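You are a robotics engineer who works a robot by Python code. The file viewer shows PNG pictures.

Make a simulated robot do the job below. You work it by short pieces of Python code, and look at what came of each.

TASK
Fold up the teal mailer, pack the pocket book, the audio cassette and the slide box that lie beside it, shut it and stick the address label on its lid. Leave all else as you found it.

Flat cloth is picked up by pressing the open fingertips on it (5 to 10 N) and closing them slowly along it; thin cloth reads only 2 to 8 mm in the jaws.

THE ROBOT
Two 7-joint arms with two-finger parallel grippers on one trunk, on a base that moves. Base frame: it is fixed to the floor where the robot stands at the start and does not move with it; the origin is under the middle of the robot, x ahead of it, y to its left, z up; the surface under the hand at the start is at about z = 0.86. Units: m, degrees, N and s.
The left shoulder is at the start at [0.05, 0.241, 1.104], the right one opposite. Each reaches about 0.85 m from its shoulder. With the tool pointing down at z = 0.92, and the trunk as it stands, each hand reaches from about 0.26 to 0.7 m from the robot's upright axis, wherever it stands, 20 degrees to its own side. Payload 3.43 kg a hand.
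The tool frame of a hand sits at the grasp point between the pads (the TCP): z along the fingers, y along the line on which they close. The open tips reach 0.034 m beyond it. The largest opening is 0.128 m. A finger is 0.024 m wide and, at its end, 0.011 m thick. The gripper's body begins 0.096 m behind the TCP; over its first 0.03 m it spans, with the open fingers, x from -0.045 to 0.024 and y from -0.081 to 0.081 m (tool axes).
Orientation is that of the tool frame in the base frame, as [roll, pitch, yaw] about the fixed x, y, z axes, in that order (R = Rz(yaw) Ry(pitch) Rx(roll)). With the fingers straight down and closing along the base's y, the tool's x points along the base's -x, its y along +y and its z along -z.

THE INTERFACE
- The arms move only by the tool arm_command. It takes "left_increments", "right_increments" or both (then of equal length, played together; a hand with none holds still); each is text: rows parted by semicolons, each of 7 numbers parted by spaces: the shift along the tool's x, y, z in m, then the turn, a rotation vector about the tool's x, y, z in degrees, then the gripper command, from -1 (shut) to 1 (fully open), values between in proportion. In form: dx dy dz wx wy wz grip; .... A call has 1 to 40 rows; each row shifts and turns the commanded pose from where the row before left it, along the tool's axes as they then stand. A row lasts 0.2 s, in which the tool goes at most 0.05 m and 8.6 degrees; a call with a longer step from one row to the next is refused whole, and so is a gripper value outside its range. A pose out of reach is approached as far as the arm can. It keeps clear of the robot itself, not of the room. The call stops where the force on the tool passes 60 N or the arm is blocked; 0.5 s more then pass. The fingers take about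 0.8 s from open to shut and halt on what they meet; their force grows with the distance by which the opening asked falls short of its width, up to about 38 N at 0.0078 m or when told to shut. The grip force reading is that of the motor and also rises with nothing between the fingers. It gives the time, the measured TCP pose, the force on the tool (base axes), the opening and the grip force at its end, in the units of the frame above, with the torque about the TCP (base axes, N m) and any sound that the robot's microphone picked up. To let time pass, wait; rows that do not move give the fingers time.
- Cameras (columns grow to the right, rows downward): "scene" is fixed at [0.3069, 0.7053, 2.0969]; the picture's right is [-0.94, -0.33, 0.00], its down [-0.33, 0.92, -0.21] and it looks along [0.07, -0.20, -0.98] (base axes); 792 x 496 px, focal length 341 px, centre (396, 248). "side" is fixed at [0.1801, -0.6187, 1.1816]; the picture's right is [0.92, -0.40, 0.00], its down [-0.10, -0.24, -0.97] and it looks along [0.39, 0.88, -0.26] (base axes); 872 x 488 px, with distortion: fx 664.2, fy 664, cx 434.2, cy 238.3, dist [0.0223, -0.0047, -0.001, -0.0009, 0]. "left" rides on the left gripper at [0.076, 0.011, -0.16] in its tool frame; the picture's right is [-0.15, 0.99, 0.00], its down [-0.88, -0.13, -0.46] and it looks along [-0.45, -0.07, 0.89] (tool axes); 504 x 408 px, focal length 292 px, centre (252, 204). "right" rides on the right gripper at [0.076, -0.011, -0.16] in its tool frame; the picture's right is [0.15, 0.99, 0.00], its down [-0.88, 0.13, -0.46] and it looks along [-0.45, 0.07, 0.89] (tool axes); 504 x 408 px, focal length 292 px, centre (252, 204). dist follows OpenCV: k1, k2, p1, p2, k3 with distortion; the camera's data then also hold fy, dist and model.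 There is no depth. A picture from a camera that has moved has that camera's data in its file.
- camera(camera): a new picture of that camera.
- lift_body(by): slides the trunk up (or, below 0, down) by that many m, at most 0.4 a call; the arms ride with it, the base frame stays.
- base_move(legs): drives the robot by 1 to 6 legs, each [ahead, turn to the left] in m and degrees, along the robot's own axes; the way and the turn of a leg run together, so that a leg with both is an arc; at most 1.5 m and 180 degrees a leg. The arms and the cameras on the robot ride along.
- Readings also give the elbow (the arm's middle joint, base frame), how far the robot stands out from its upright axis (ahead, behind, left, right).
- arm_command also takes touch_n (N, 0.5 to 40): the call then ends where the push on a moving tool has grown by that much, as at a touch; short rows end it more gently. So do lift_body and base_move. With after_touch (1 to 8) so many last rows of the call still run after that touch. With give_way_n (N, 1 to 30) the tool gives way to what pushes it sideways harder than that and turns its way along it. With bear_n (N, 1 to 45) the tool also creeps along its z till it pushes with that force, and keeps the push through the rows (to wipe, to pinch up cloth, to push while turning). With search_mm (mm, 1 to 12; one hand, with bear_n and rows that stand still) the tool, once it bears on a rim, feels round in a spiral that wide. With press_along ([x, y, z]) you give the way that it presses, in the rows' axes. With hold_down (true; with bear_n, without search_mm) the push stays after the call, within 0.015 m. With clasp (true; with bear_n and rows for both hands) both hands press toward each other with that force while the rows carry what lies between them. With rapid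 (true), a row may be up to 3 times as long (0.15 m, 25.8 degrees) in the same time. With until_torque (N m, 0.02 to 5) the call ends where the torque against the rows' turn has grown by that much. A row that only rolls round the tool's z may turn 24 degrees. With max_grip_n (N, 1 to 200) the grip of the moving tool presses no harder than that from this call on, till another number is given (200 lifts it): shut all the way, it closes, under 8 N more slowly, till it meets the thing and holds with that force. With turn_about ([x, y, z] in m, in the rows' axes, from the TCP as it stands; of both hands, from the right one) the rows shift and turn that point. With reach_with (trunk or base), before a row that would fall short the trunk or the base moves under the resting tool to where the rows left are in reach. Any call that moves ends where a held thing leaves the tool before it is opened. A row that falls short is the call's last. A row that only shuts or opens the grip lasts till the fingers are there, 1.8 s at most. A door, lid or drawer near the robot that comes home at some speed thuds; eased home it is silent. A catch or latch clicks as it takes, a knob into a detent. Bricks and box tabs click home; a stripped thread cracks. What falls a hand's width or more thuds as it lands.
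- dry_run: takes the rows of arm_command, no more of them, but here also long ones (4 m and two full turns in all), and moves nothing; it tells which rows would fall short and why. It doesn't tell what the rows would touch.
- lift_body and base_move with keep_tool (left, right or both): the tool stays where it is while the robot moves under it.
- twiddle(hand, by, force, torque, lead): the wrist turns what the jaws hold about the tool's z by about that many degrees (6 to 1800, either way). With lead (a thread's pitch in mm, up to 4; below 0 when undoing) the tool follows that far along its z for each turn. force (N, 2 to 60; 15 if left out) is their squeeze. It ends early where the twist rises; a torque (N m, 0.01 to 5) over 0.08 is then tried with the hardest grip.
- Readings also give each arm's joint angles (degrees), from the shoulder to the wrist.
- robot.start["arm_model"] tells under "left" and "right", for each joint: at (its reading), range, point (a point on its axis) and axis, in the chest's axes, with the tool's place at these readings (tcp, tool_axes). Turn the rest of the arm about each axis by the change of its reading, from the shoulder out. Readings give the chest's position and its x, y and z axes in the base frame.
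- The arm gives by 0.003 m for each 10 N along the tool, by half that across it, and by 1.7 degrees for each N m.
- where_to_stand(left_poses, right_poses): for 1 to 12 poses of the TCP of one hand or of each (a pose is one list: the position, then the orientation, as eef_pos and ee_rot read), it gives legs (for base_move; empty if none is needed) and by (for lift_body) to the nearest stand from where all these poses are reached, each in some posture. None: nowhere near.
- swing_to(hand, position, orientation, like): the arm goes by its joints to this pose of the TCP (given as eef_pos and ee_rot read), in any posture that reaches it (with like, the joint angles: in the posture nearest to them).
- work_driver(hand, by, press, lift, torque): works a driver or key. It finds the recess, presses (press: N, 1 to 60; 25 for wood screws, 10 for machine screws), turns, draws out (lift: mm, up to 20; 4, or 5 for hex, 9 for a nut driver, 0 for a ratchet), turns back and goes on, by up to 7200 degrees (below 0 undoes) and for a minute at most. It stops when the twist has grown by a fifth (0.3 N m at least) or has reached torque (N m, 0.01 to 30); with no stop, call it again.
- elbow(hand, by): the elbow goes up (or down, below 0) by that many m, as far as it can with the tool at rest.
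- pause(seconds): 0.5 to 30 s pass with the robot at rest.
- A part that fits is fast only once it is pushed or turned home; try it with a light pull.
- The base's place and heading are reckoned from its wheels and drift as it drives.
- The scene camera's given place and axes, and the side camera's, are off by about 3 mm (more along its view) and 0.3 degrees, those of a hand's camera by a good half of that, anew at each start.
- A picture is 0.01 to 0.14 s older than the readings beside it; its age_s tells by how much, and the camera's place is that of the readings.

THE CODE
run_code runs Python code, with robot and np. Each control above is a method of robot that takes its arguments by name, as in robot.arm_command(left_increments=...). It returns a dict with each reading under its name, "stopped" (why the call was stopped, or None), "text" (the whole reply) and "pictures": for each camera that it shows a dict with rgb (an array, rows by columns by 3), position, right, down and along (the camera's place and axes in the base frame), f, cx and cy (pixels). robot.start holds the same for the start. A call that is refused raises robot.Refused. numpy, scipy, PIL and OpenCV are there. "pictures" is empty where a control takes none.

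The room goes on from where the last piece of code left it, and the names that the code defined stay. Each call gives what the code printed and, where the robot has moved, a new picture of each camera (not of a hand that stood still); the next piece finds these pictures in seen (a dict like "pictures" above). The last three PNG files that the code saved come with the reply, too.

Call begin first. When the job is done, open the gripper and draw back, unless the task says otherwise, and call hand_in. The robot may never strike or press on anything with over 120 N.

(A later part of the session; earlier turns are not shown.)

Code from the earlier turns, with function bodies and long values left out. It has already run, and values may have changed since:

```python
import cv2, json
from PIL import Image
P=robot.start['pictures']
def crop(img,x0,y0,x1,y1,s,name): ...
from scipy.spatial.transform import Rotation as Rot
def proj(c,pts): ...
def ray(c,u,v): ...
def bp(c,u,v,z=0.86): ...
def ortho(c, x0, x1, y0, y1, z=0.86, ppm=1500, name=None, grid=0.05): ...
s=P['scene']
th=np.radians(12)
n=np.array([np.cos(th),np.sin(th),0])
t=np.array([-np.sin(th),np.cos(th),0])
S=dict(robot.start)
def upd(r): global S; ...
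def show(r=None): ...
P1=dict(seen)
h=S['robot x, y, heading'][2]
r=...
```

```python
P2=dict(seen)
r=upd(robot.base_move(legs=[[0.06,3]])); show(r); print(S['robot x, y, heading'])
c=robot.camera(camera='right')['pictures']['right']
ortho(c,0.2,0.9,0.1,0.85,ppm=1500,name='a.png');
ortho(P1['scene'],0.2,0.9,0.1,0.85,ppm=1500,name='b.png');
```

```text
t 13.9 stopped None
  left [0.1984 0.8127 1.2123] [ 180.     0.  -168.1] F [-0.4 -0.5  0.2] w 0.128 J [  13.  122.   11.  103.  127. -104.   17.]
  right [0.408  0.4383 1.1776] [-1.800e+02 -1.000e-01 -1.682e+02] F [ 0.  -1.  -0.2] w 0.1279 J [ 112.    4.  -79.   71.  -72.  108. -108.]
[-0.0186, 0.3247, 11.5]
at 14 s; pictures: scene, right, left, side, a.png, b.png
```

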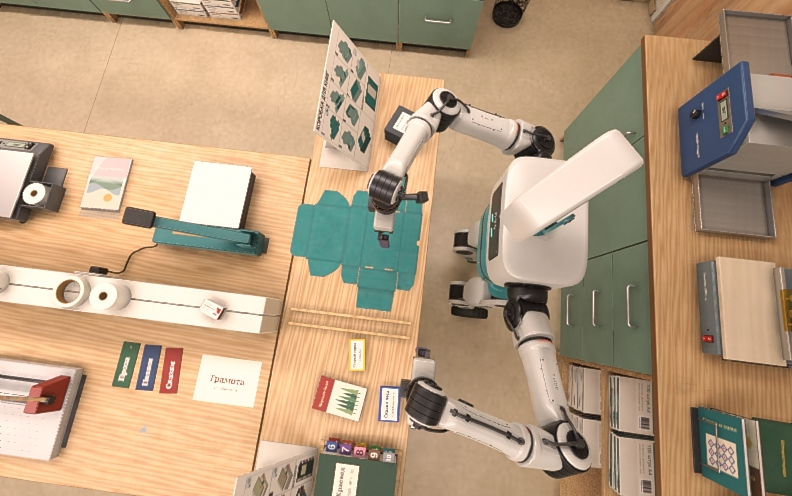

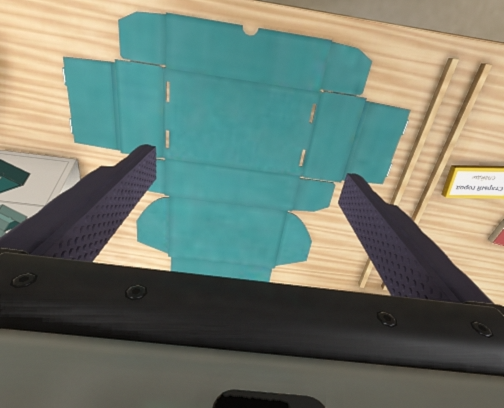

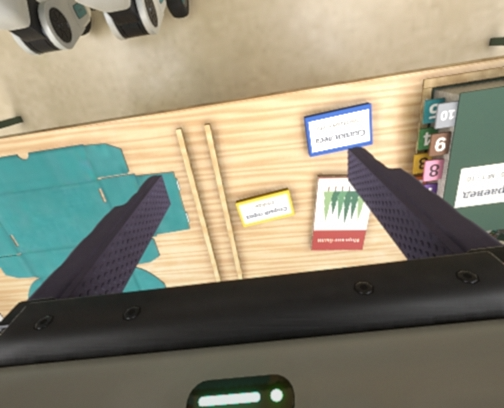

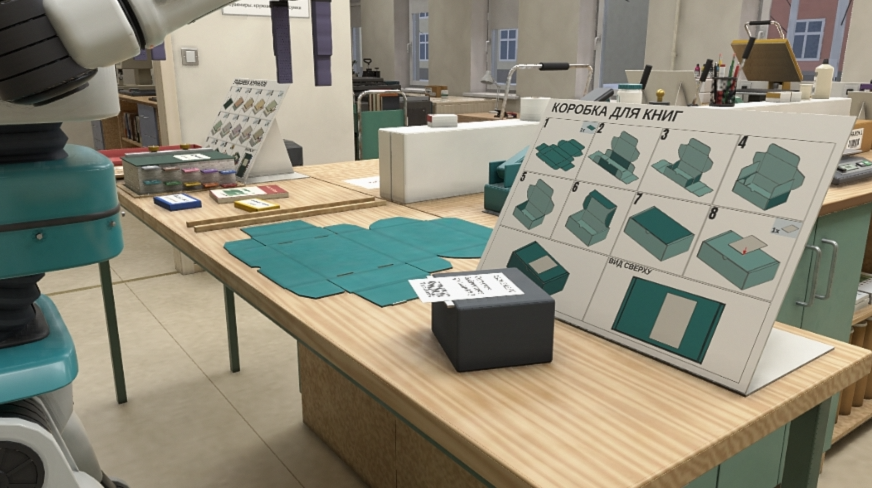

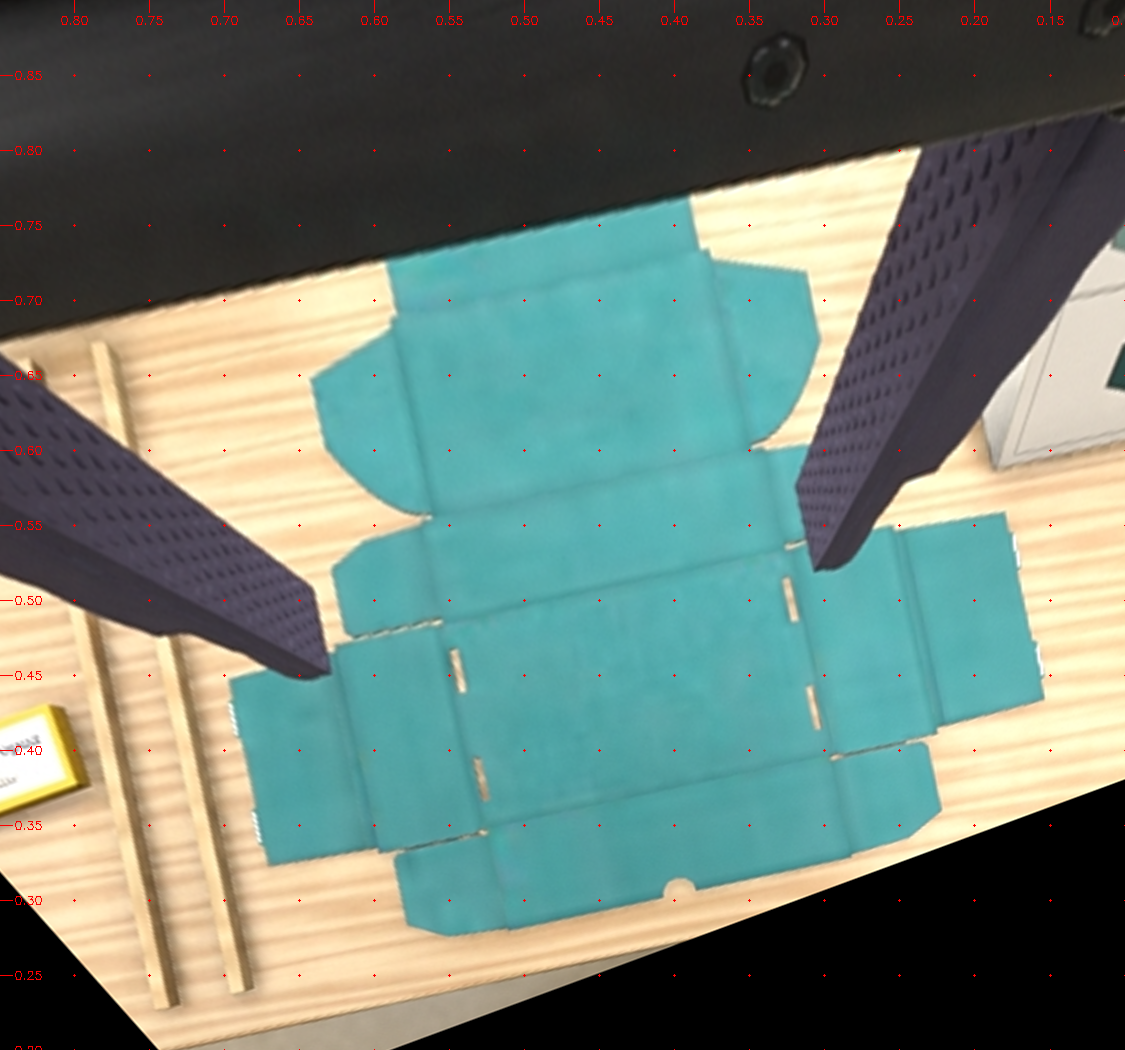

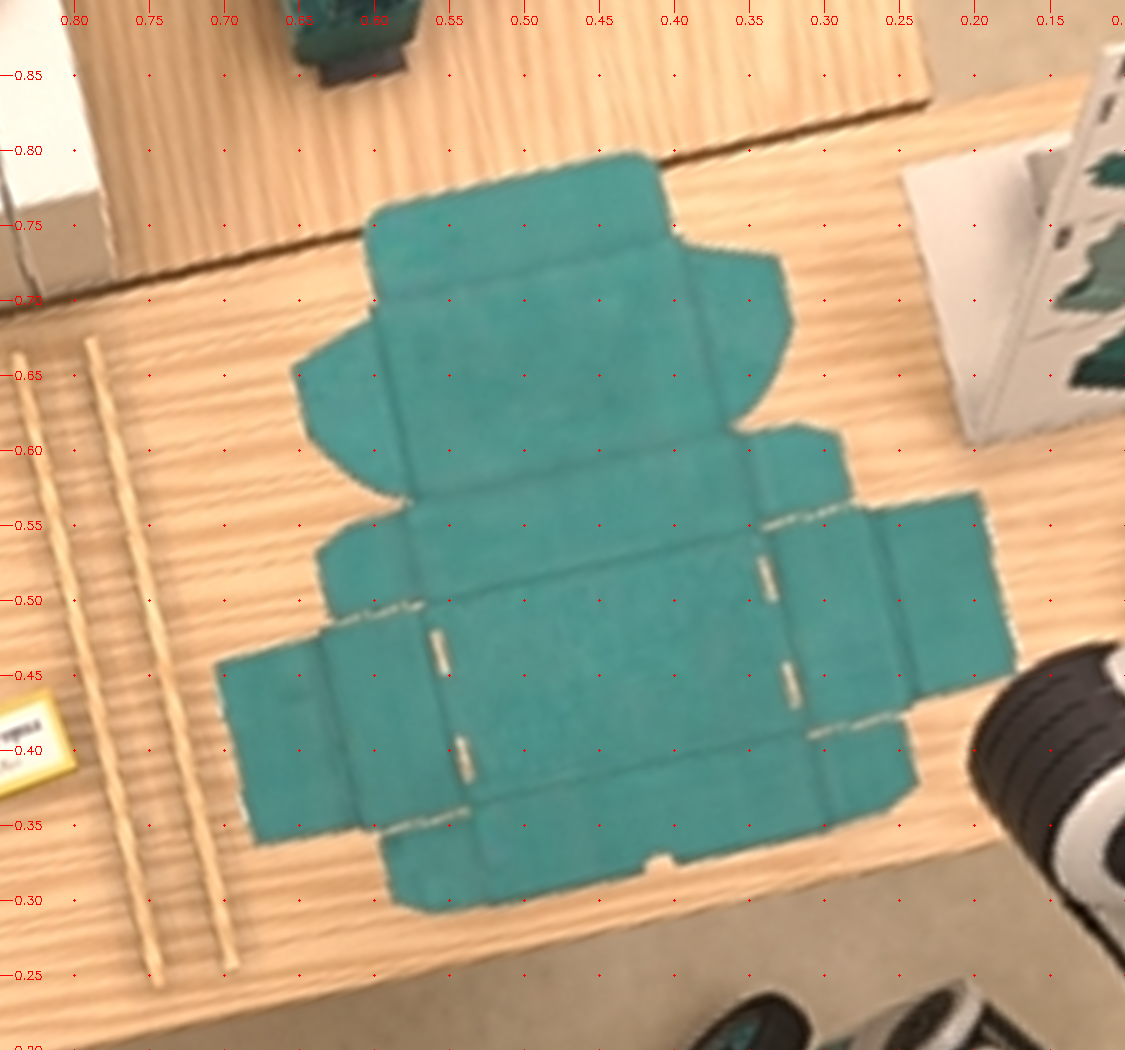

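```python
TH=np.radians(12.0); RW=Rot.from_euler('z',TH).as_matrix(); OW=np.array([0.441,0.425,0.86])
def toW(p): return RW.T@(np.asarray(p)-OW)
def toB(p): return RW@np.asarray(p)+OW
def unit(v): v=np.asarray(v,float); return v/np.linalg.norm(v)
def mkR(z,y):
    z=unit(z); y=np.asarray(y,float); y=unit(y-(y@z)*z); return np.stack([np.cross(y,z),y,z],1)
def rot(ax,deg): return Rot.from_rotvec(unit(ax)*np.radians(deg)).as_matrix()
EX,EY,EZ=np.eye(3)
DOWN=mkR([0,0,-1],[0,1,0])
def down(yaw=0): return rot(EZ,yaw)@DOWN
def pose(h):
    return toW(S[h+'_eef_pos']), RW.T@Rot.from_euler('xyz',S[h+'_ee_rot'],degrees=True).as_matrix()
def force(h): return RW.T@np.array(S[h+'_force'])
def tip(h):
    p,R=pose(h); return p+0.034*R[:,2]
GR={'left':1.0,'right':1.0}
def gw(w): return float(np.clip(2*w/0.128-1,-1,1))
def show(r=None):
    r=r or S
    print('t',S['time'],'stopped',r.get('stopped'),[l for l in r.get('text','').split('\n') if any(k in l.lower() for k in('sound','click','thud','heard','short','crack'))])
    for h in ('left','right'):
        p,R=pose(h)
        print(' ',h[0],'tcp',np.round(p,4),'tip',np.round(tip(h),4),'z',np.round(R[:,2],2),'y',np.round(R[:,1],2),'F',np.round(force(h),1),'w',S[h+'_gripper_width'],'J',np.round(S[h+'_joint angles']).astype(int))
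np.set_printoptions(suppress=True,linewidth=200)
def interp(a,b,n):
    (p0,R0,g0),(p1,R1,g1)=a,b
    rv=Rot.from_matrix(R0.T@R1).as_rotvec()
    return [(p0+(p1-p0)*k/n,R0@Rot.from_rotvec(rv*k/n).as_matrix(),g1) for k in range(1,n+1)]
def nrows(a,b,v,w):
    return max(1,int(np.ceil(max(np.linalg.norm(b[0]-a[0])/v,np.degrees(Rot.from_matrix(a[1].T@b[1]).magnitude())/w)-1e-6)))
def rows_txt(start,seq):
    p,R=start[0],start[1]; out=[]
    for q,Q,g in seq:
        d=R.T@(q-p); w=np.degrees(Rot.from_matrix(R.T@Q).as_rotvec())
        out.append('%.5f %.5f %.5f %.4f %.4f %.4f %.4f'%(*d,*w,g)); p,R=q,Q
    return '; '.join(out)
CMD={'left':None,'right':None}
def cur(h):
    p,R=CMD[h] if CMD[h] is not None else pose(h)
    return (p,R,GR[h])
def plan(L,Rr,v,w):
    way={h:x for h,x in (('left',L),('right',Rr)) if x is not None}
    K=max(len(x) for x in way.values()); seq={h:[] for h in way}; last={h:cur(h) for h in way}
    for i in range(K):
        nx={}
        for h,x in way.items():
            e=x[min(i,len(x)-1)]
            nx[h]=(np.asarray(e[0],float) if e[0] is not None else last[h][0], e[1] if len(e)>1 and e[1] is not None else last[h][1], e[2] if len(e)>2 and e[2] is not None else last[h][2])
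        n=max(nrows(last[h],nx[h],v,w) for h in way)
        for h in way: seq[h]+=interp(last[h],nx[h],n); last[h]=nx[h]
    return seq
def go(L=None,R=None,v=0.03,w=8,quiet=False,hold=0,**kw):
    seq=plan(L,R,v,w)
    for h in seq: seq[h]+= [seq[h][-1]]*hold
    N=len(next(iter(seq.values())))
    for i in range(0,N,40):
        a={h+'_increments':rows_txt(cur(h),seq[h][i:i+40]) for h in seq}
        r=upd(robot.arm_command(**a,**kw))
        for h in seq:
            e=seq[h][i:i+40][-1]; GR[h]=e[2]
            CMD[h]=None if (r['stopped'] or 'bear_n' in kw or 'give_way_n' in kw or not TRACK) else (e[0],e[1])
        if r['stopped']: break
    if not quiet: show(r)
    return r
TRACK=False
def dry(L=None,R=None):
    seq=plan(L,R,0.3,60)
    a={h+'_increments':rows_txt(cur(h),seq[h]) for h in seq}
    r=robot.dry_run(**a); print(r['text']); return r
def camW(c):
    d=dict(c); d['position']=toW(c['position'])
    for k in('right','down','along'): d[k]=RW.T@c[k]
    return d
def cam(n): return camW(robot.camera(camera=n)['pictures'][n])
show()
dry(L=[([-0.04,0.17,0.2],down())],R=[([-0.04,-0.17,0.2],down())])
r=go(L=[([-0.04,0.17,0.2],down())],R=[([-0.04,-0.17,0.2],down())]); print(r['text'])
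```

```text
t 13.9 stopped None []
  l tcp [-0.1567  0.4297  0.3523] tip [-0.1567  0.4297  0.3183] z [ 0.  0. -1.] y [0. 1. 0.] F [-0.5 -0.4  0.2] w 0.128 J [  13  122   11  103  127 -104   17]
  r tcp [-0.0295  0.0199  0.3176] tip [-0.0296  0.0199  0.2836] z [-0.  0. -1.] y [ 0.  1. -0.] F [-0.2 -1.  -0.2] w 0.1279 J [ 112    4  -79   71  -72  108 -108]
every row is in reach
t 16.6 stopped None []
  l tcp [-0.041   0.1716  0.1998] tip [-0.0411  0.1716  0.1658] z [-0.  0. -1.] y [0. 1. 0.] F [ 0.2 -0.  -0.5] w 0.128 J [-47 145  54 106 122 -74  56]
  r tcp [-0.0385 -0.171   0.1959] tip [-0.0386 -0.171   0.1619] z [-0.  0. -1.] y [0. 1. 0.] F [ 0.   0.7 -1.1] w 0.1279 J [ 105   41  -91  105  -77   96 -115]
time: 16.6
left_eef_pos: [0.3652, 0.5843, 1.0598]
left_ee_rot: [179.9, -0.1, -168.1]
left_force: [0.2, 0.0, -0.5]
left_torque: [-0.01, 0.0, 0.0]
left_gripper_width: 0.128
left_finger_force: 0.0
left_joint angles: [-46.7, 145.3, 53.6, 106.2, 121.8, -74.4, 55.7]
left_elbow: [0.1424, 0.7715, 1.3685]
right_eef_pos: [0.4389, 0.2497, 1.0559]
right_ee_rot: [179.9, -0.1, -168.1]
right_force: [-0.1, 0.7, -1.1]
right_torque: [-0.03, -0.02, -0.01]
right_gripper_width: 0.1279
right_finger_force: 0.2
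right_joint angles: [105.1, 41.1, -90.9, 105.3, -76.6, 95.5, -115.2]
right_elbow: [0.3515, -0.0354, 1.2578]
left joints allow a turn about the tool's z of: [230.0, -110.0]
right joints allow a turn about the tool's z of: [310.0, -50.0]
trunk travel left (down, up): [-0.365, 0.036]
robot x, y, heading: [-0.0182, 0.3247, 11.6]
stands out: [0.478, 0.28, 0.476, 0.489]
chest position: [-0.0196, 0.3263, 1.1943]
chest axes: [[0.9787, 0.2055, 0.0001], [-0.2055, 0.9787, -0.0002], [-0.0001, 0.0001, 1.0]]
at 17 s; pictures: scene, right, left, side
```

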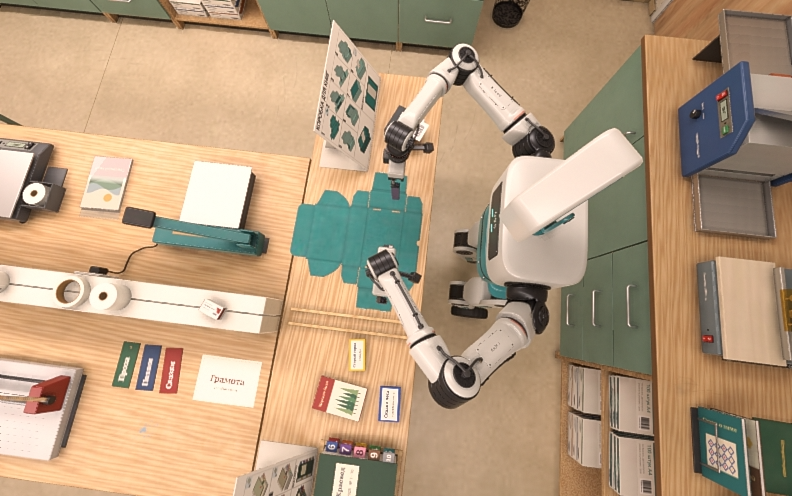

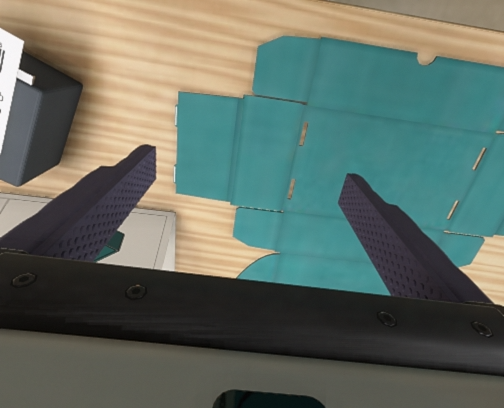

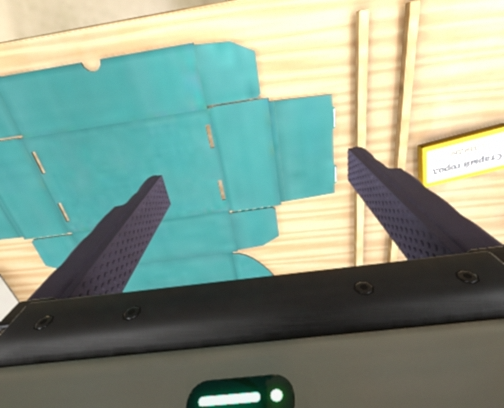

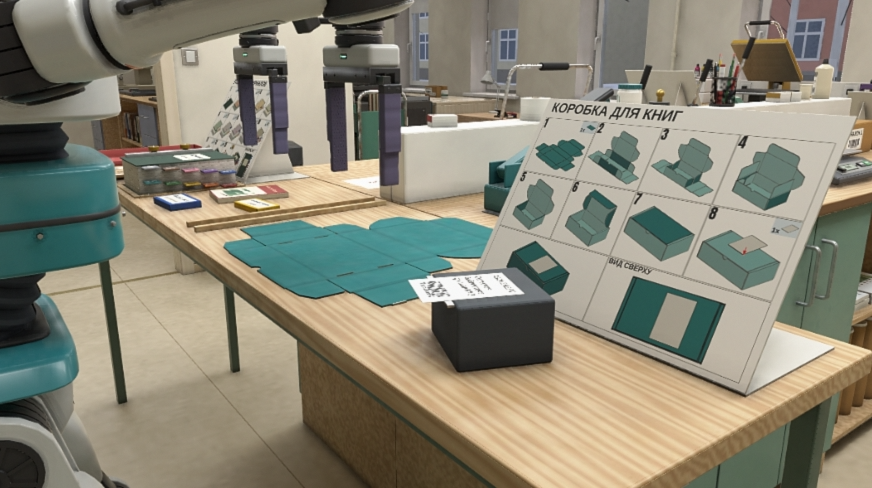

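```python
AM=robot.start['arm_model']
def fk(h,q,pts=False):
    m=AM[h]; R=np.eye(3); t=np.zeros(3); P_=[]; A_=[]
    for i in range(7):
        a=unit(m['axis'][i]); p=np.array(m['point'][i])
        P_.append(R@p+t); A_.append(R@a)
        Ri=rot(a,q[i]-m['at'][i]); t=t+R@(p-Ri@p); R=R@Ri
    p=R@np.array(m['tcp'])+t; Q=R@np.array(m['tool_axes']).T
    return (p,Q,np.array(P_),np.array(A_)) if pts else (p,Q)
def chestW():
    C=np.array(S['chest axes']); 
    if C[1,0]<0: C=C.T
    return toW(S['chest position']), RW.T@C
def fkW(h,q):
    p,Q,P_,A_=fk(h,q,True); c,C=chestW(); return c+C@p,C@Q,P_@C.T+c,A_@C.T
for h in('left','right'):
    p,Q,P_,A_=fkW(h,S[h+'_joint angles']); print(h,p.round(4),pose(h)[0].round(4)); print(P_.round(3))
qr=np.array(S['right_joint angles']); print(fk('right',qr))
for sg in ([1,1,-1,1,-1,-1,-1],[1,1,-1,1,-1,1,-1]):
    print(sg,fk('left',qr*sg))
def orthoW(c,x0,x1,y0,y1,z=0,ppm=2500,name=None,grid=0.05): return ortho(c,x0,x1,y0,y1,z,ppm,name,grid)
P3={k:camW(v) for k,v in seen.items()}
orthoW(P3['left'],-0.2,0.2,-0.3,0.3,name='a.png');orthoW(P3['right'],-0.2,0.2,-0.3,0.3,name='b.png');
```

```text
left [-0.0414  0.172   0.1998] [-0.041   0.1716  0.1998]
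[[-0.421  0.176  0.334]
 [-0.42   0.24   0.334]
 [-0.365  0.293  0.387]
 [-0.22   0.403  0.507]
 [-0.152  0.334  0.491]
 [-0.041  0.172  0.436]
 [-0.041  0.172  0.381]]
right [-0.0382 -0.1697  0.1966] [-0.0385 -0.171   0.1959]
[[-0.421 -0.178  0.334]
 [-0.422 -0.242  0.334]
 [-0.354 -0.303  0.353]
 [-0.184 -0.431  0.398]
 [-0.125 -0.354  0.412]
 [-0.038 -0.17   0.433]
 [-0.038 -0.17   0.378]]
(array([ 0.43326328, -0.16785167, -0.13780042]), array([[-0.99999956,  0.00048766,  0.00112025],
       [ 0.0004905 ,  0.99999664,  0.0026226 ],
       [-0.00111909,  0.00262285, -0.99999608]]))
[1, 1, -1, 1, -1, -1, -1] (array([0.01899448, 0.67802748, 0.22334258]), array([[-0.87268831,  0.48435394, -0.0618249 ],
       [-0.48788453, -0.85983733,  0.15050925],
       [ 0.01973954,  0.16150789,  0.98667475]]))
[1, 1, -1, 1, -1, 1, -1] (array([ 0.08442428,  0.58193392, -0.2318747 ]), array([[-0.19452267, -0.95699668,  0.21522799],
       [-0.9568093 ,  0.13679097, -0.25653416],
       [ 0.21606193, -0.25583072, -0.9422683 ]]))
at 17 s; pictures: a.png, b.png
```

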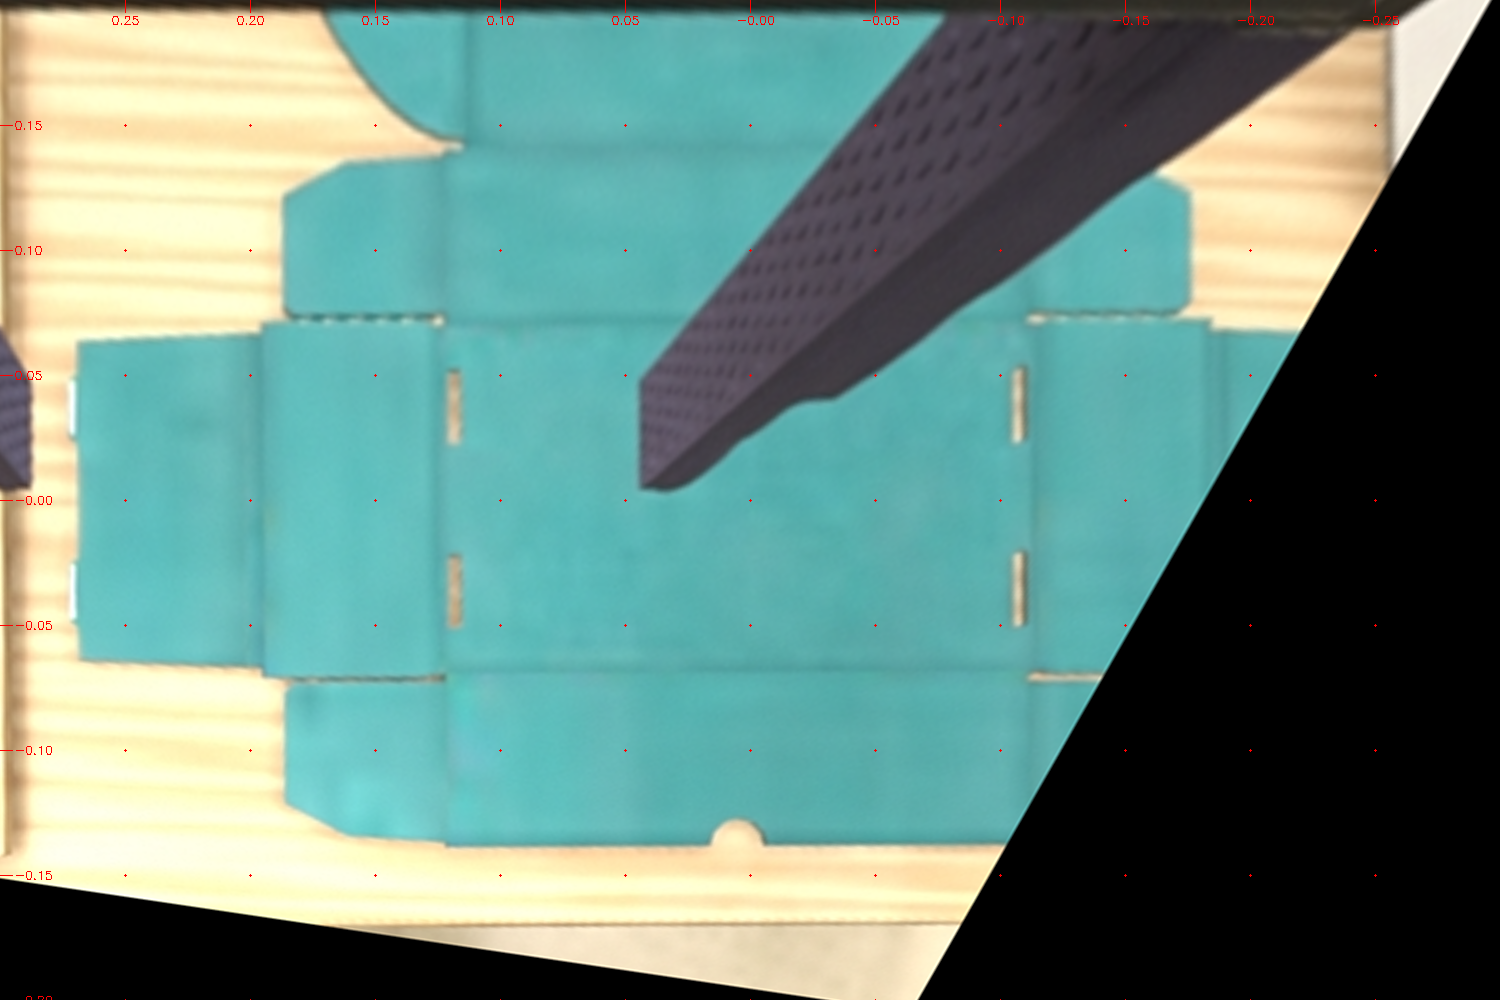

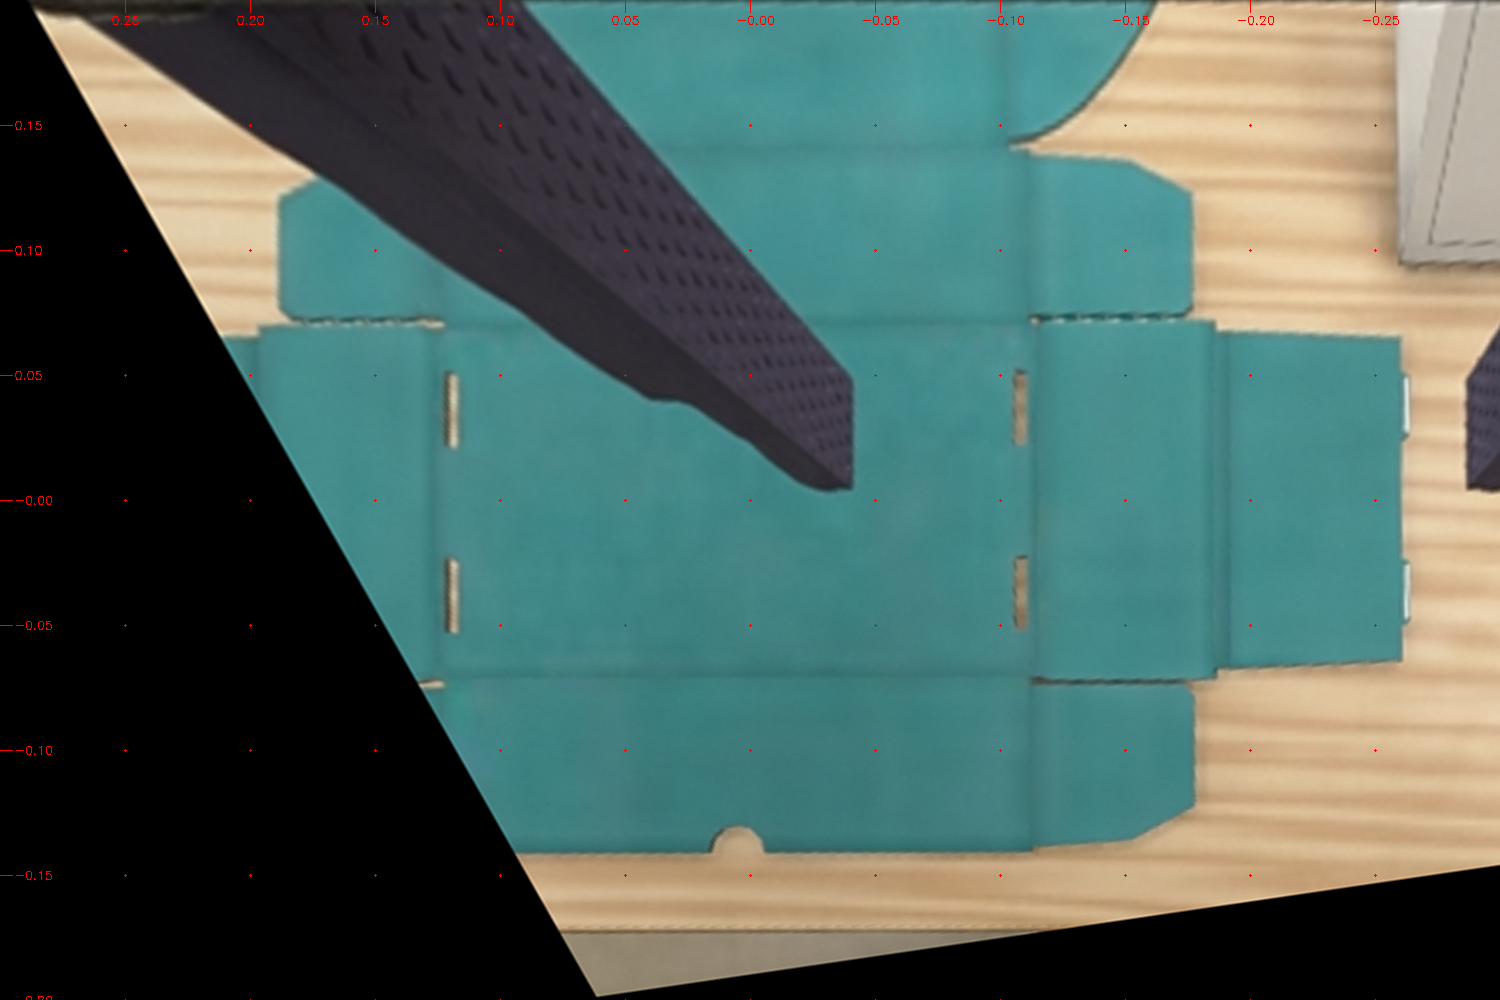

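```python
import itertools
pr,Qr,Pr,_=fk('right',qr,True)
best=[]
for sg in itertools.product([1,-1],repeat=7):
    p,Q,P_,_=fk('left',qr*np.array(sg),True)
    e=np.abs(P_-Pr*[1,-1,1]).sum()+np.abs(Q-np.diag([1,-1,1])@Qr@np.diag([1,-1,1])).sum()
    best.append((round(e,3),sg))
print(sorted(best)[:4])
for h in('left','right'):
    p,Q,P_,A_=fk(h,np.zeros(7),True); print(h,p.round(3)); print(P_.round(3)); print(A_.round(2)); print(Q.round(2))
```

```text
[(np.float64(0.002), (1, 1, 1, 1, 1, 1, 1)), (np.float64(1.026), (1, -1, -1, 1, -1, 1, -1)), (np.float64(1.793), (1, 1, -1, -1, -1, 1, 1)), (np.float64(2.643), (1, 1, -1, -1, 1, -1, -1))]
left [ 0.05   0.241 -0.846]
[[ 0.05   0.177  0.   ]
 [ 0.05   0.241  0.   ]
 [ 0.05   0.241 -0.093]
 [ 0.07   0.241 -0.31 ]
 [ 0.05   0.241 -0.406]
 [ 0.05   0.241 -0.61 ]
 [ 0.05   0.241 -0.665]]
[[ 0. -1.  0.]
 [ 1.  0.  0.]
 [-0.  0.  1.]
 [-0. -1. -0.]
 [-0. -0.  1.]
 [ 0. -1. -0.]
 [-0. -0.  1.]]
[[-1. -0.  0.]
 [-0.  1.  0.]
 [-0.  0. -1.]]
right [ 0.05  -0.241 -0.846]
[[ 0.05  -0.177  0.   ]
 [ 0.05  -0.241  0.   ]
 [ 0.05  -0.241 -0.093]
 [ 0.07  -0.241 -0.31 ]
 [ 0.05  -0.241 -0.406]
 [ 0.05  -0.241 -0.61 ]
 [ 0.05  -0.241 -0.665]]
[[ 0. -1.  0.]
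 [-1.  0.  0.]
 [-0.  0. -1.]
 [ 0. -1. -0.]
 [-0.  0. -1.]
 [ 0. -1. -0.]
 [-0.  0. -1.]]
[[-1. -0. -0.]
 [-0.  1.  0.]
 [ 0.  0. -1.]]
at 17 s; pictures: none, as the robot has not moved
```

```python
def swing(h,p,R,like=None):
    kw={} if like is None else {'like':[float(x) for x in like]}
    r=upd(robot.swing_to(hand=h,position=toB(p).tolist(),orientation=Rot.from_matrix(RW@R).as_euler('xyz',degrees=True).tolist(),**kw)); CMD[h]=None; show(r); return r
go(L=[([-0.04,0.22,0.26],down())])
swing('left',np.array([-0.04,0.2,0.24]),down(),like=qr)
go(L=[([-0.04,0.17,0.2],down(),-1)],R=[([-0.04,-0.17,0.2],down(),-1)],hold=3)
go(L=[([-0.04,0.17,0.2],down(),-1)],R=[([-0.04,-0.17,0.2],down(),-1)],hold=1);
```

```text
t 17.7 stopped None []
  l tcp [-0.04    0.2199  0.2594] tip [-0.04    0.2199  0.2254] z [-0. -0. -1.] y [ 0.  1. -0.] F [1.  0.2 0.6] w 0.128 J [-41 138  55 102 124 -85  48]
  r tcp [-0.0382 -0.1712  0.1959] tip [-0.0383 -0.1712  0.1619] z [-0.  0. -1.] y [ 0.  1. -0.] F [-1.   0.2  0.3] w 0.1279 J [ 105   41  -91  105  -77   96 -115]
t 23.9 stopped None []
  l tcp [-0.0395  0.2005  0.2397] tip [-0.0394  0.2004  0.2057] z [ 0. -0. -1.] y [ 0.  1. -0.] F [-1.5  0.3 -0.6] w 0.128 J [ 107   46  -86  104  -74  103 -119]
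  r tcp [-0.0384 -0.1712  0.1959] tip [-0.0385 -0.1712  0.1619] z [-0.  0. -1.] y [ 0.  1. -0.] F [0.9 0.6 0.8] w 0.1279 J [ 106   41  -92  105  -76   95 -115]
t 25.1 stopped None []
  l tcp [-0.0406  0.1703  0.2013] tip [-0.0406  0.1703  0.1673] z [-0. -0. -1.] y [-0.  1.  0.] F [-0.7  1.9 -0.1] w 0.0001 J [ 103   42  -87  106  -78   98 -115]
  r tcp [-0.0421 -0.1688  0.2026] tip [-0.0421 -0.1688  0.1686] z [ 0.  0. -1.] y [-0.  1. -0.] F [0.4 0.3 0.2] w 0.0 J [ 106   41  -92  106  -76   96 -115]
t 25.8 stopped None []
  l tcp [-0.0405  0.1696  0.1994] tip [-0.0406  0.1696  0.1654] z [-0. -0. -1.] y [-0.  1. -0.] F [ 0.2  0.6 -0.5] w 0.0001 J [ 103   42  -87  106  -78   98 -115]
  r tcp [-0.0395 -0.1712  0.2008] tip [-0.0394 -0.1712  0.1668] z [ 0.  0. -1.] y [-0.  1.  0.] F [ 0.3 -1.2 -1.1] w 0.0 J [ 106   41  -92  105  -76   95 -115]
at 26 s; pictures: scene, right, left, side
```

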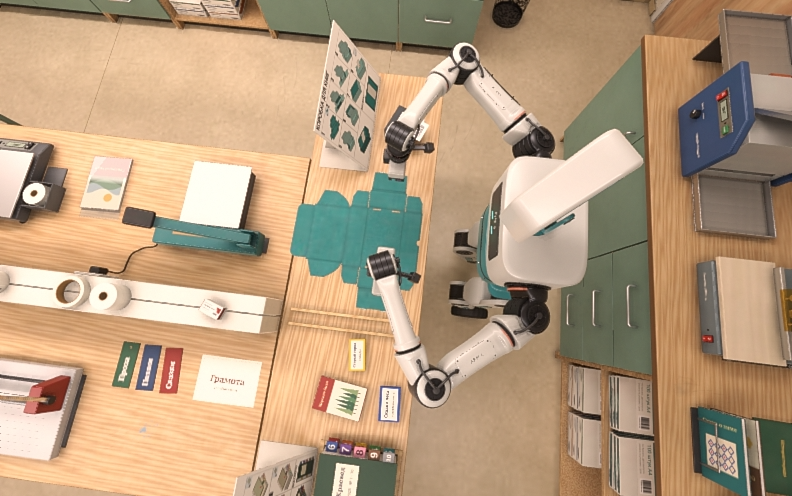

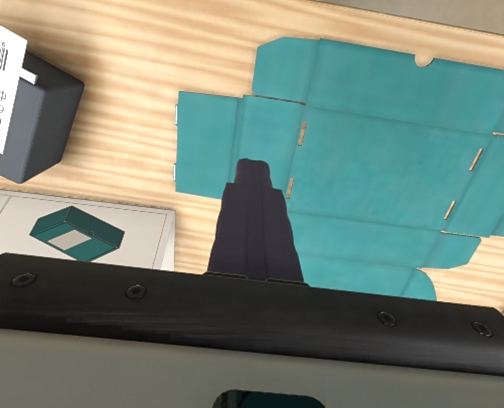

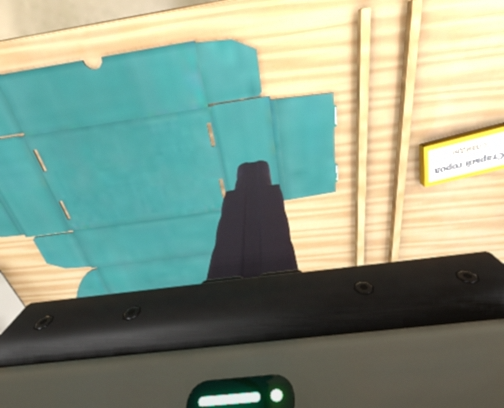

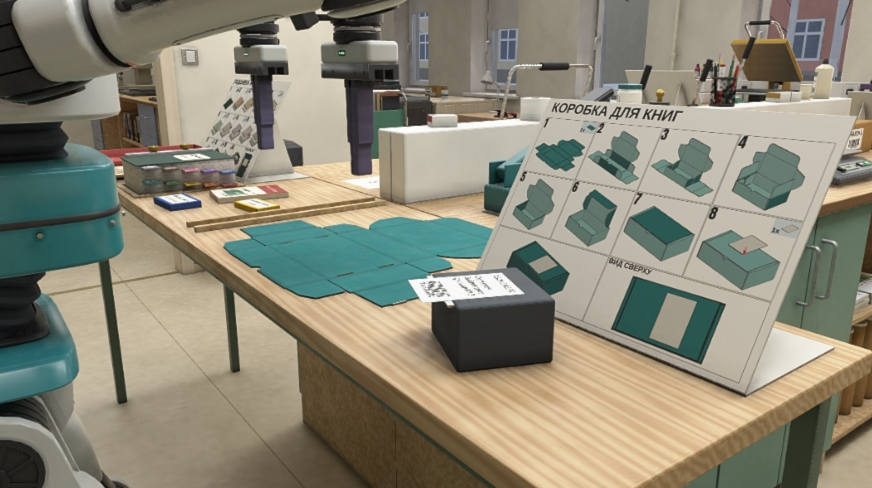

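```python
TRACK=True
def sync(*hs):
    for h in hs or ('left','right'): CMD[h]=None
def one(h,way,**kw): return go(L=way,**kw) if h=='left' else go(R=way,**kw)
def pause(s=1.0):
    return upd(robot.pause(seconds=s))
def touch(h,x,y,z0=0.012,R=None,n=3):
    R=down() if R is None else R
    one(h,[(np.array([x,y,z0])-0.034*R[:,2],R)],quiet=True); sync(h)
    one(h,[(np.array([x,y,z0])-0.034*R[:,2],R)],quiet=True)
    r=one(h,[(np.array([x,y,-0.01])-0.034*R[:,2],R)],v=0.001,touch_n=n,quiet=True)
    pause(1.0); print(h,r['stopped'],tip(h).round(4),force(h).round(2))
    res=tip(h)[2],force(h)[2]
    one(h,[(np.array([x,y,z0])-0.034*R[:,2],R)],quiet=True); print('   up',tip(h).round(4)); sync(h)
    return res
go(L=[([-0.11,0.225,0.07],down())],R=[([-0.11,-0.215,0.07],down())]);sync()
touch('left',-0.11,0.225); touch('left',-0.03,0.225)
touch('right',-0.11,-0.215); touch('right',-0.03,-0.215)
```

```text
t 27.4 stopped None []
  l tcp [-0.107   0.2262  0.0699] tip [-0.107   0.2261  0.0359] z [-0. -0. -1.] y [ 0.  1. -0.] F [ 0.7 -0.2  1.2] w 0.0001 J [  90   59  -97  126  -94   84 -113]
  r tcp [-0.1119 -0.213   0.0675] tip [-0.1118 -0.2129  0.0335] z [ 0.  0. -1.] y [-0.  1.  0.] F [ 0.6  0.2 -0.2] w 0.0 J [  92   55 -100  126  -94   82 -109]
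left stopped in row 14 (left hand): the force on the tool changed by as much as was asked; the commanded pose now lies on the row's line, as far along as the tool got [-0.1119  0.2268  0.0003] [ 0.25 -0.26 -0.2 ]
   up [-0.1117  0.2262  0.0118]
left stopped in row 12 (left hand): the force on the tool changed by as much as was asked; the commanded pose now lies on the row's line, as far along as the tool got [-0.0309  0.2242  0.0027] [ 0.16  0.27 -0.1 ]
   up [-0.0297  0.2259  0.0128]
right stopped in row 14 (right hand): the force on the tool changed by as much as was asked; the commanded pose now lies on the row's line, as far along as the tool got [-0.1086 -0.2147  0.0006] [-0.17 -1.29  0.1 ]
   up [-0.1103 -0.2165  0.0102]
right stopped in row 10 (right hand): the force on the tool changed by as much as was asked; the commanded pose now lies on the row's line, as far along as the tool got [-0.0289 -0.216   0.0028] [-1.03 -0.5   0.9 ]
   up [-0.031  -0.2148  0.0116]
at 52 s; pictures: scene, right, left, side
```

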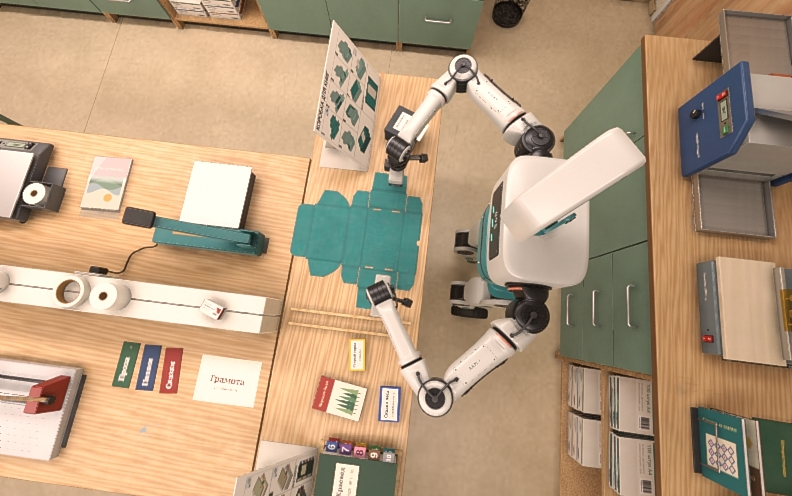

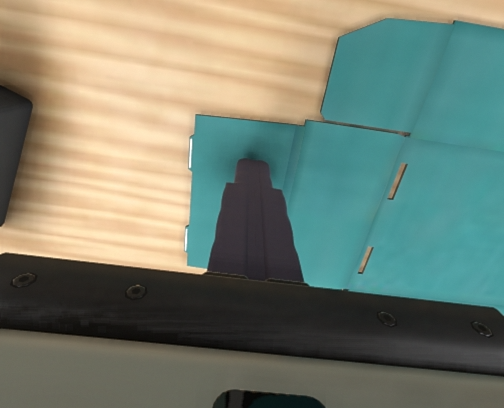

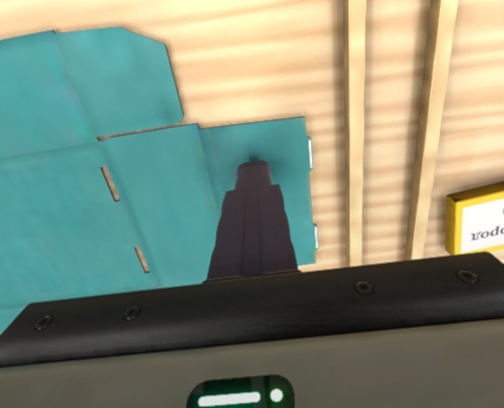

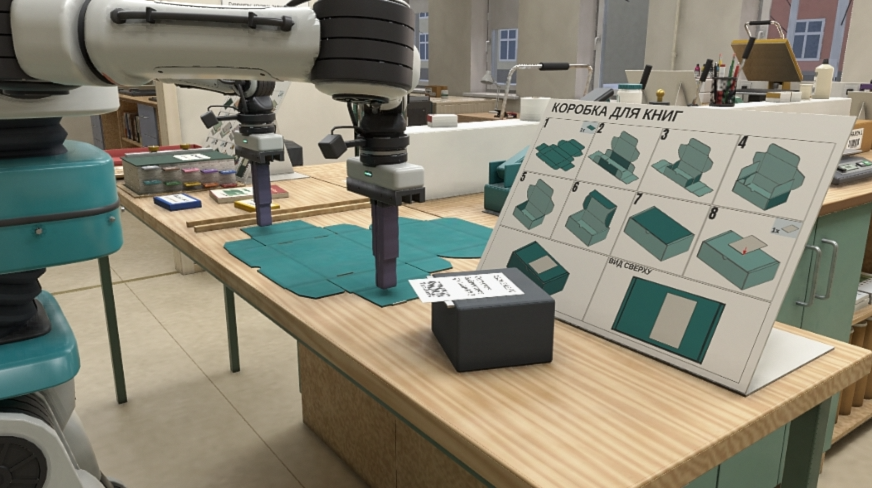

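```python
c=camW(seen['right']); p,R=pose('right')
def planeview(c,o,ex,ey,a0,a1,b0,b1,ppm,name,grid=0.01):
    W=int((a1-a0)*ppm);H=int((b1-b0)*ppm)
    A,B=np.meshgrid(a0+(np.arange(W)+.5)/ppm,b1-(np.arange(H)+.5)/ppm)
    uv=proj(c,o+A[...,None]*ex+B[...,None]*ey).astype(np.float32)
    im=cv2.remap(c['rgb'],uv[...,0]-.5,uv[...,1]-.5,cv2.INTER_CUBIC)
    for a in np.arange(np.ceil(a0/grid)*grid,a1,grid):
        q=int((a-a0)*ppm); cv2.putText(im,'%d'%round(a*1000),(q-10,14),0,0.4,(255,0,0),1)
        for b in np.arange(np.ceil(b0/grid)*grid,b1,grid):
            r_=int((b1-b)*ppm); cv2.circle(im,(q,r_),1,(255,0,0),-1); cv2.putText(im,'%d'%round(b*1000),(2,r_+4),0,0.4,(255,0,0),1)
    Image.fromarray(im).save(name)
planeview(c,p+0.012*R[:,0]+0.034*R[:,2],R[:,1],-R[:,2],-0.05,0.05,-0.02,0.14,6000,'a.png')
crop(seen['side']['rgb'],290,90,460,310,5,'b.png')
crop(P1['side']['rgb'],360,0,540,160,6,'c.png')
```

```text
at 52 s; pictures: a.png, b.png, c.png
```

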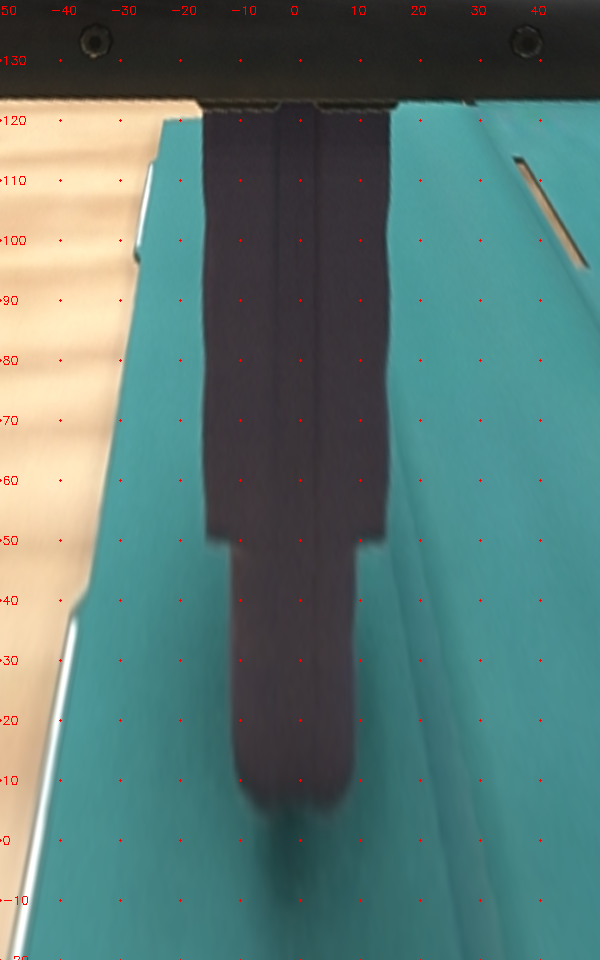

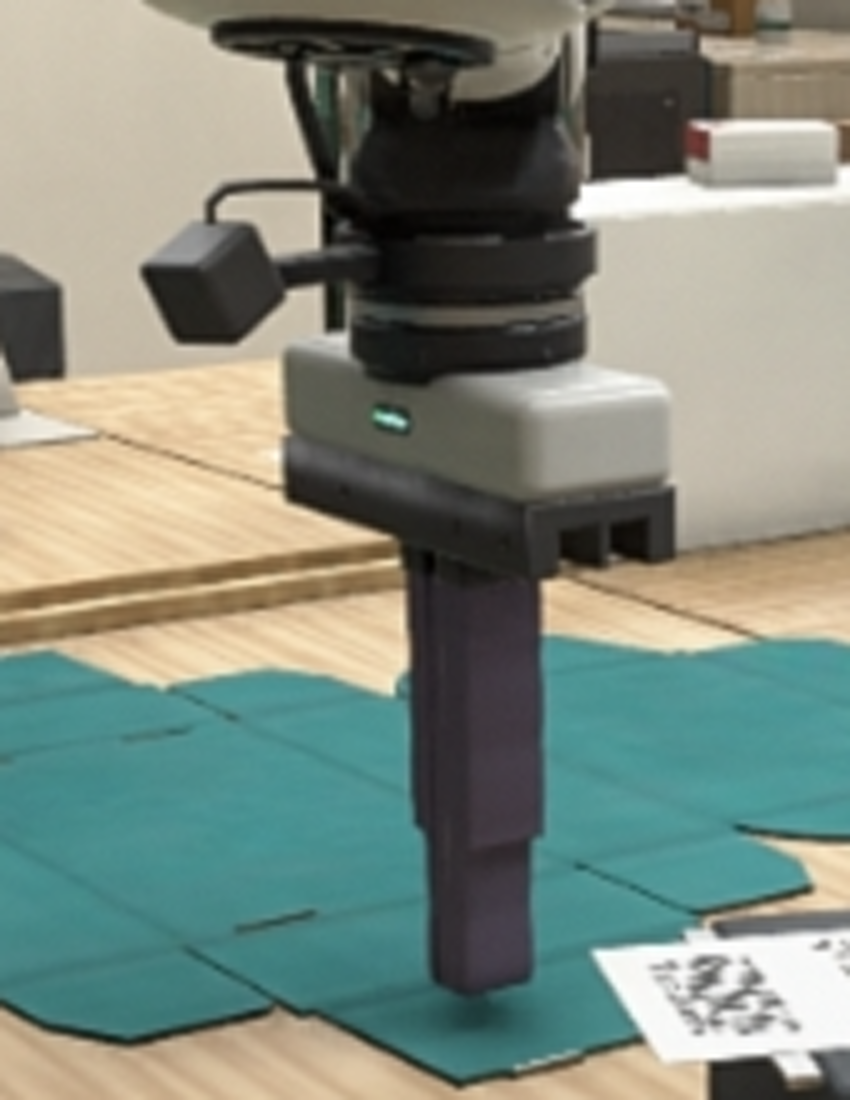

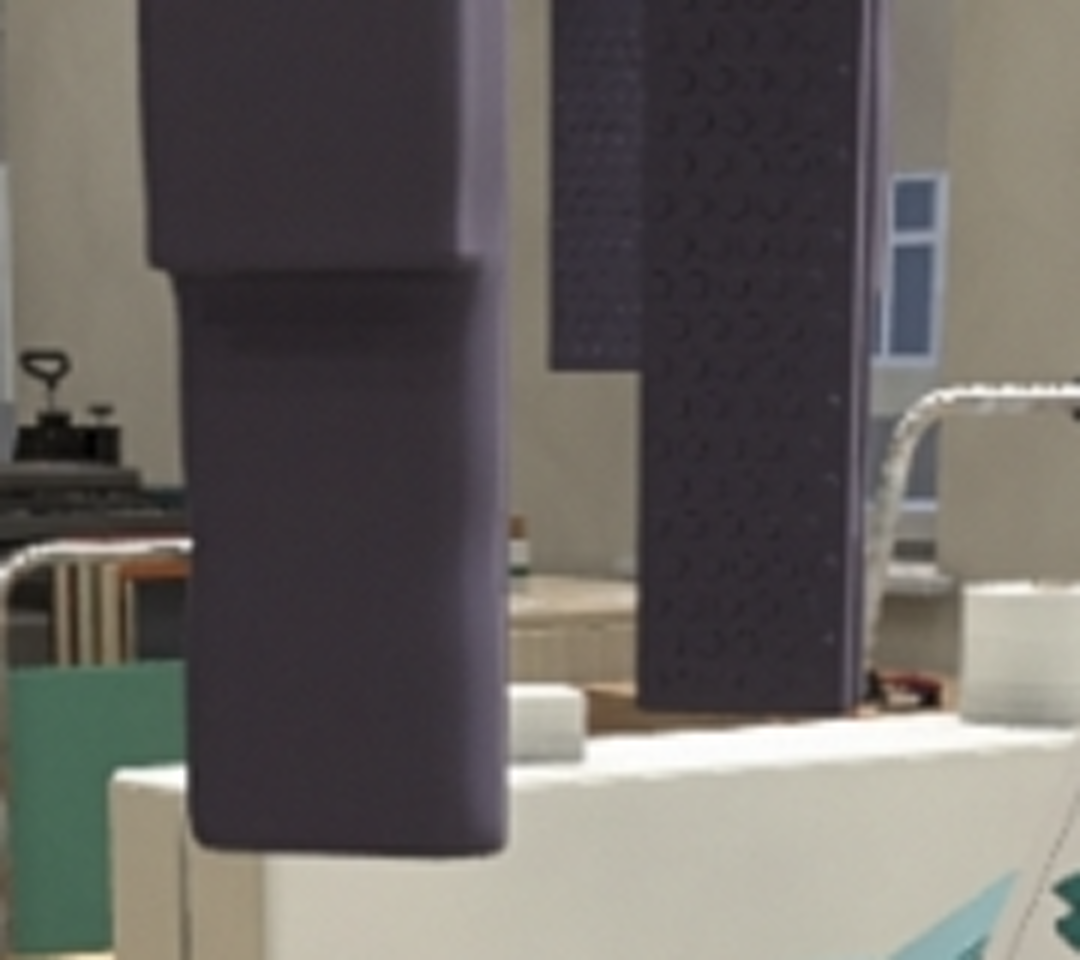

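```python
go(L=[([-0.03,0.225,0.15],down())],R=[([-0.03,-0.215,0.2],down(),1),([0.13,-0.03,0.22],down(),1)],hold=2)
cR=cam('right'); cS=cam('scene'); cD=cam('side')
orthoW(cR,0.0,0.4,-0.25,0.25,z=0.002,name='a.png',grid=0.025);
orthoW(camW(P1['scene']),-0.2,0.4,-0.35,0.35,z=0.002,ppm=1800,name='b.png');
orthoW(camW(P1['side']),-0.2,0.4,-0.35,0.35,z=0.002,ppm=1800,name='c.png');
```

```text
t 55.6 stopped None []
  l tcp [-0.0301  0.2261  0.15  ] tip [-0.0301  0.226   0.116 ] z [ 0. -0. -1.] y [ 0.  1. -0.] F [-0.6 -0.9 -0.2] w 0.0001 J [  96   51  -89  108  -85   94 -122]
  r tcp [ 0.1324 -0.0271  0.2184] tip [ 0.1322 -0.0272  0.1844] z [-0. -0. -1.] y [ 0.  1. -0.] F [-0.   0.4 -0.7] w 0.1277 J [ 102  -11  -91   21  -82  100 -148]
at 56 s; pictures: scene, right, left, side, a.png, b.png, c.png
```

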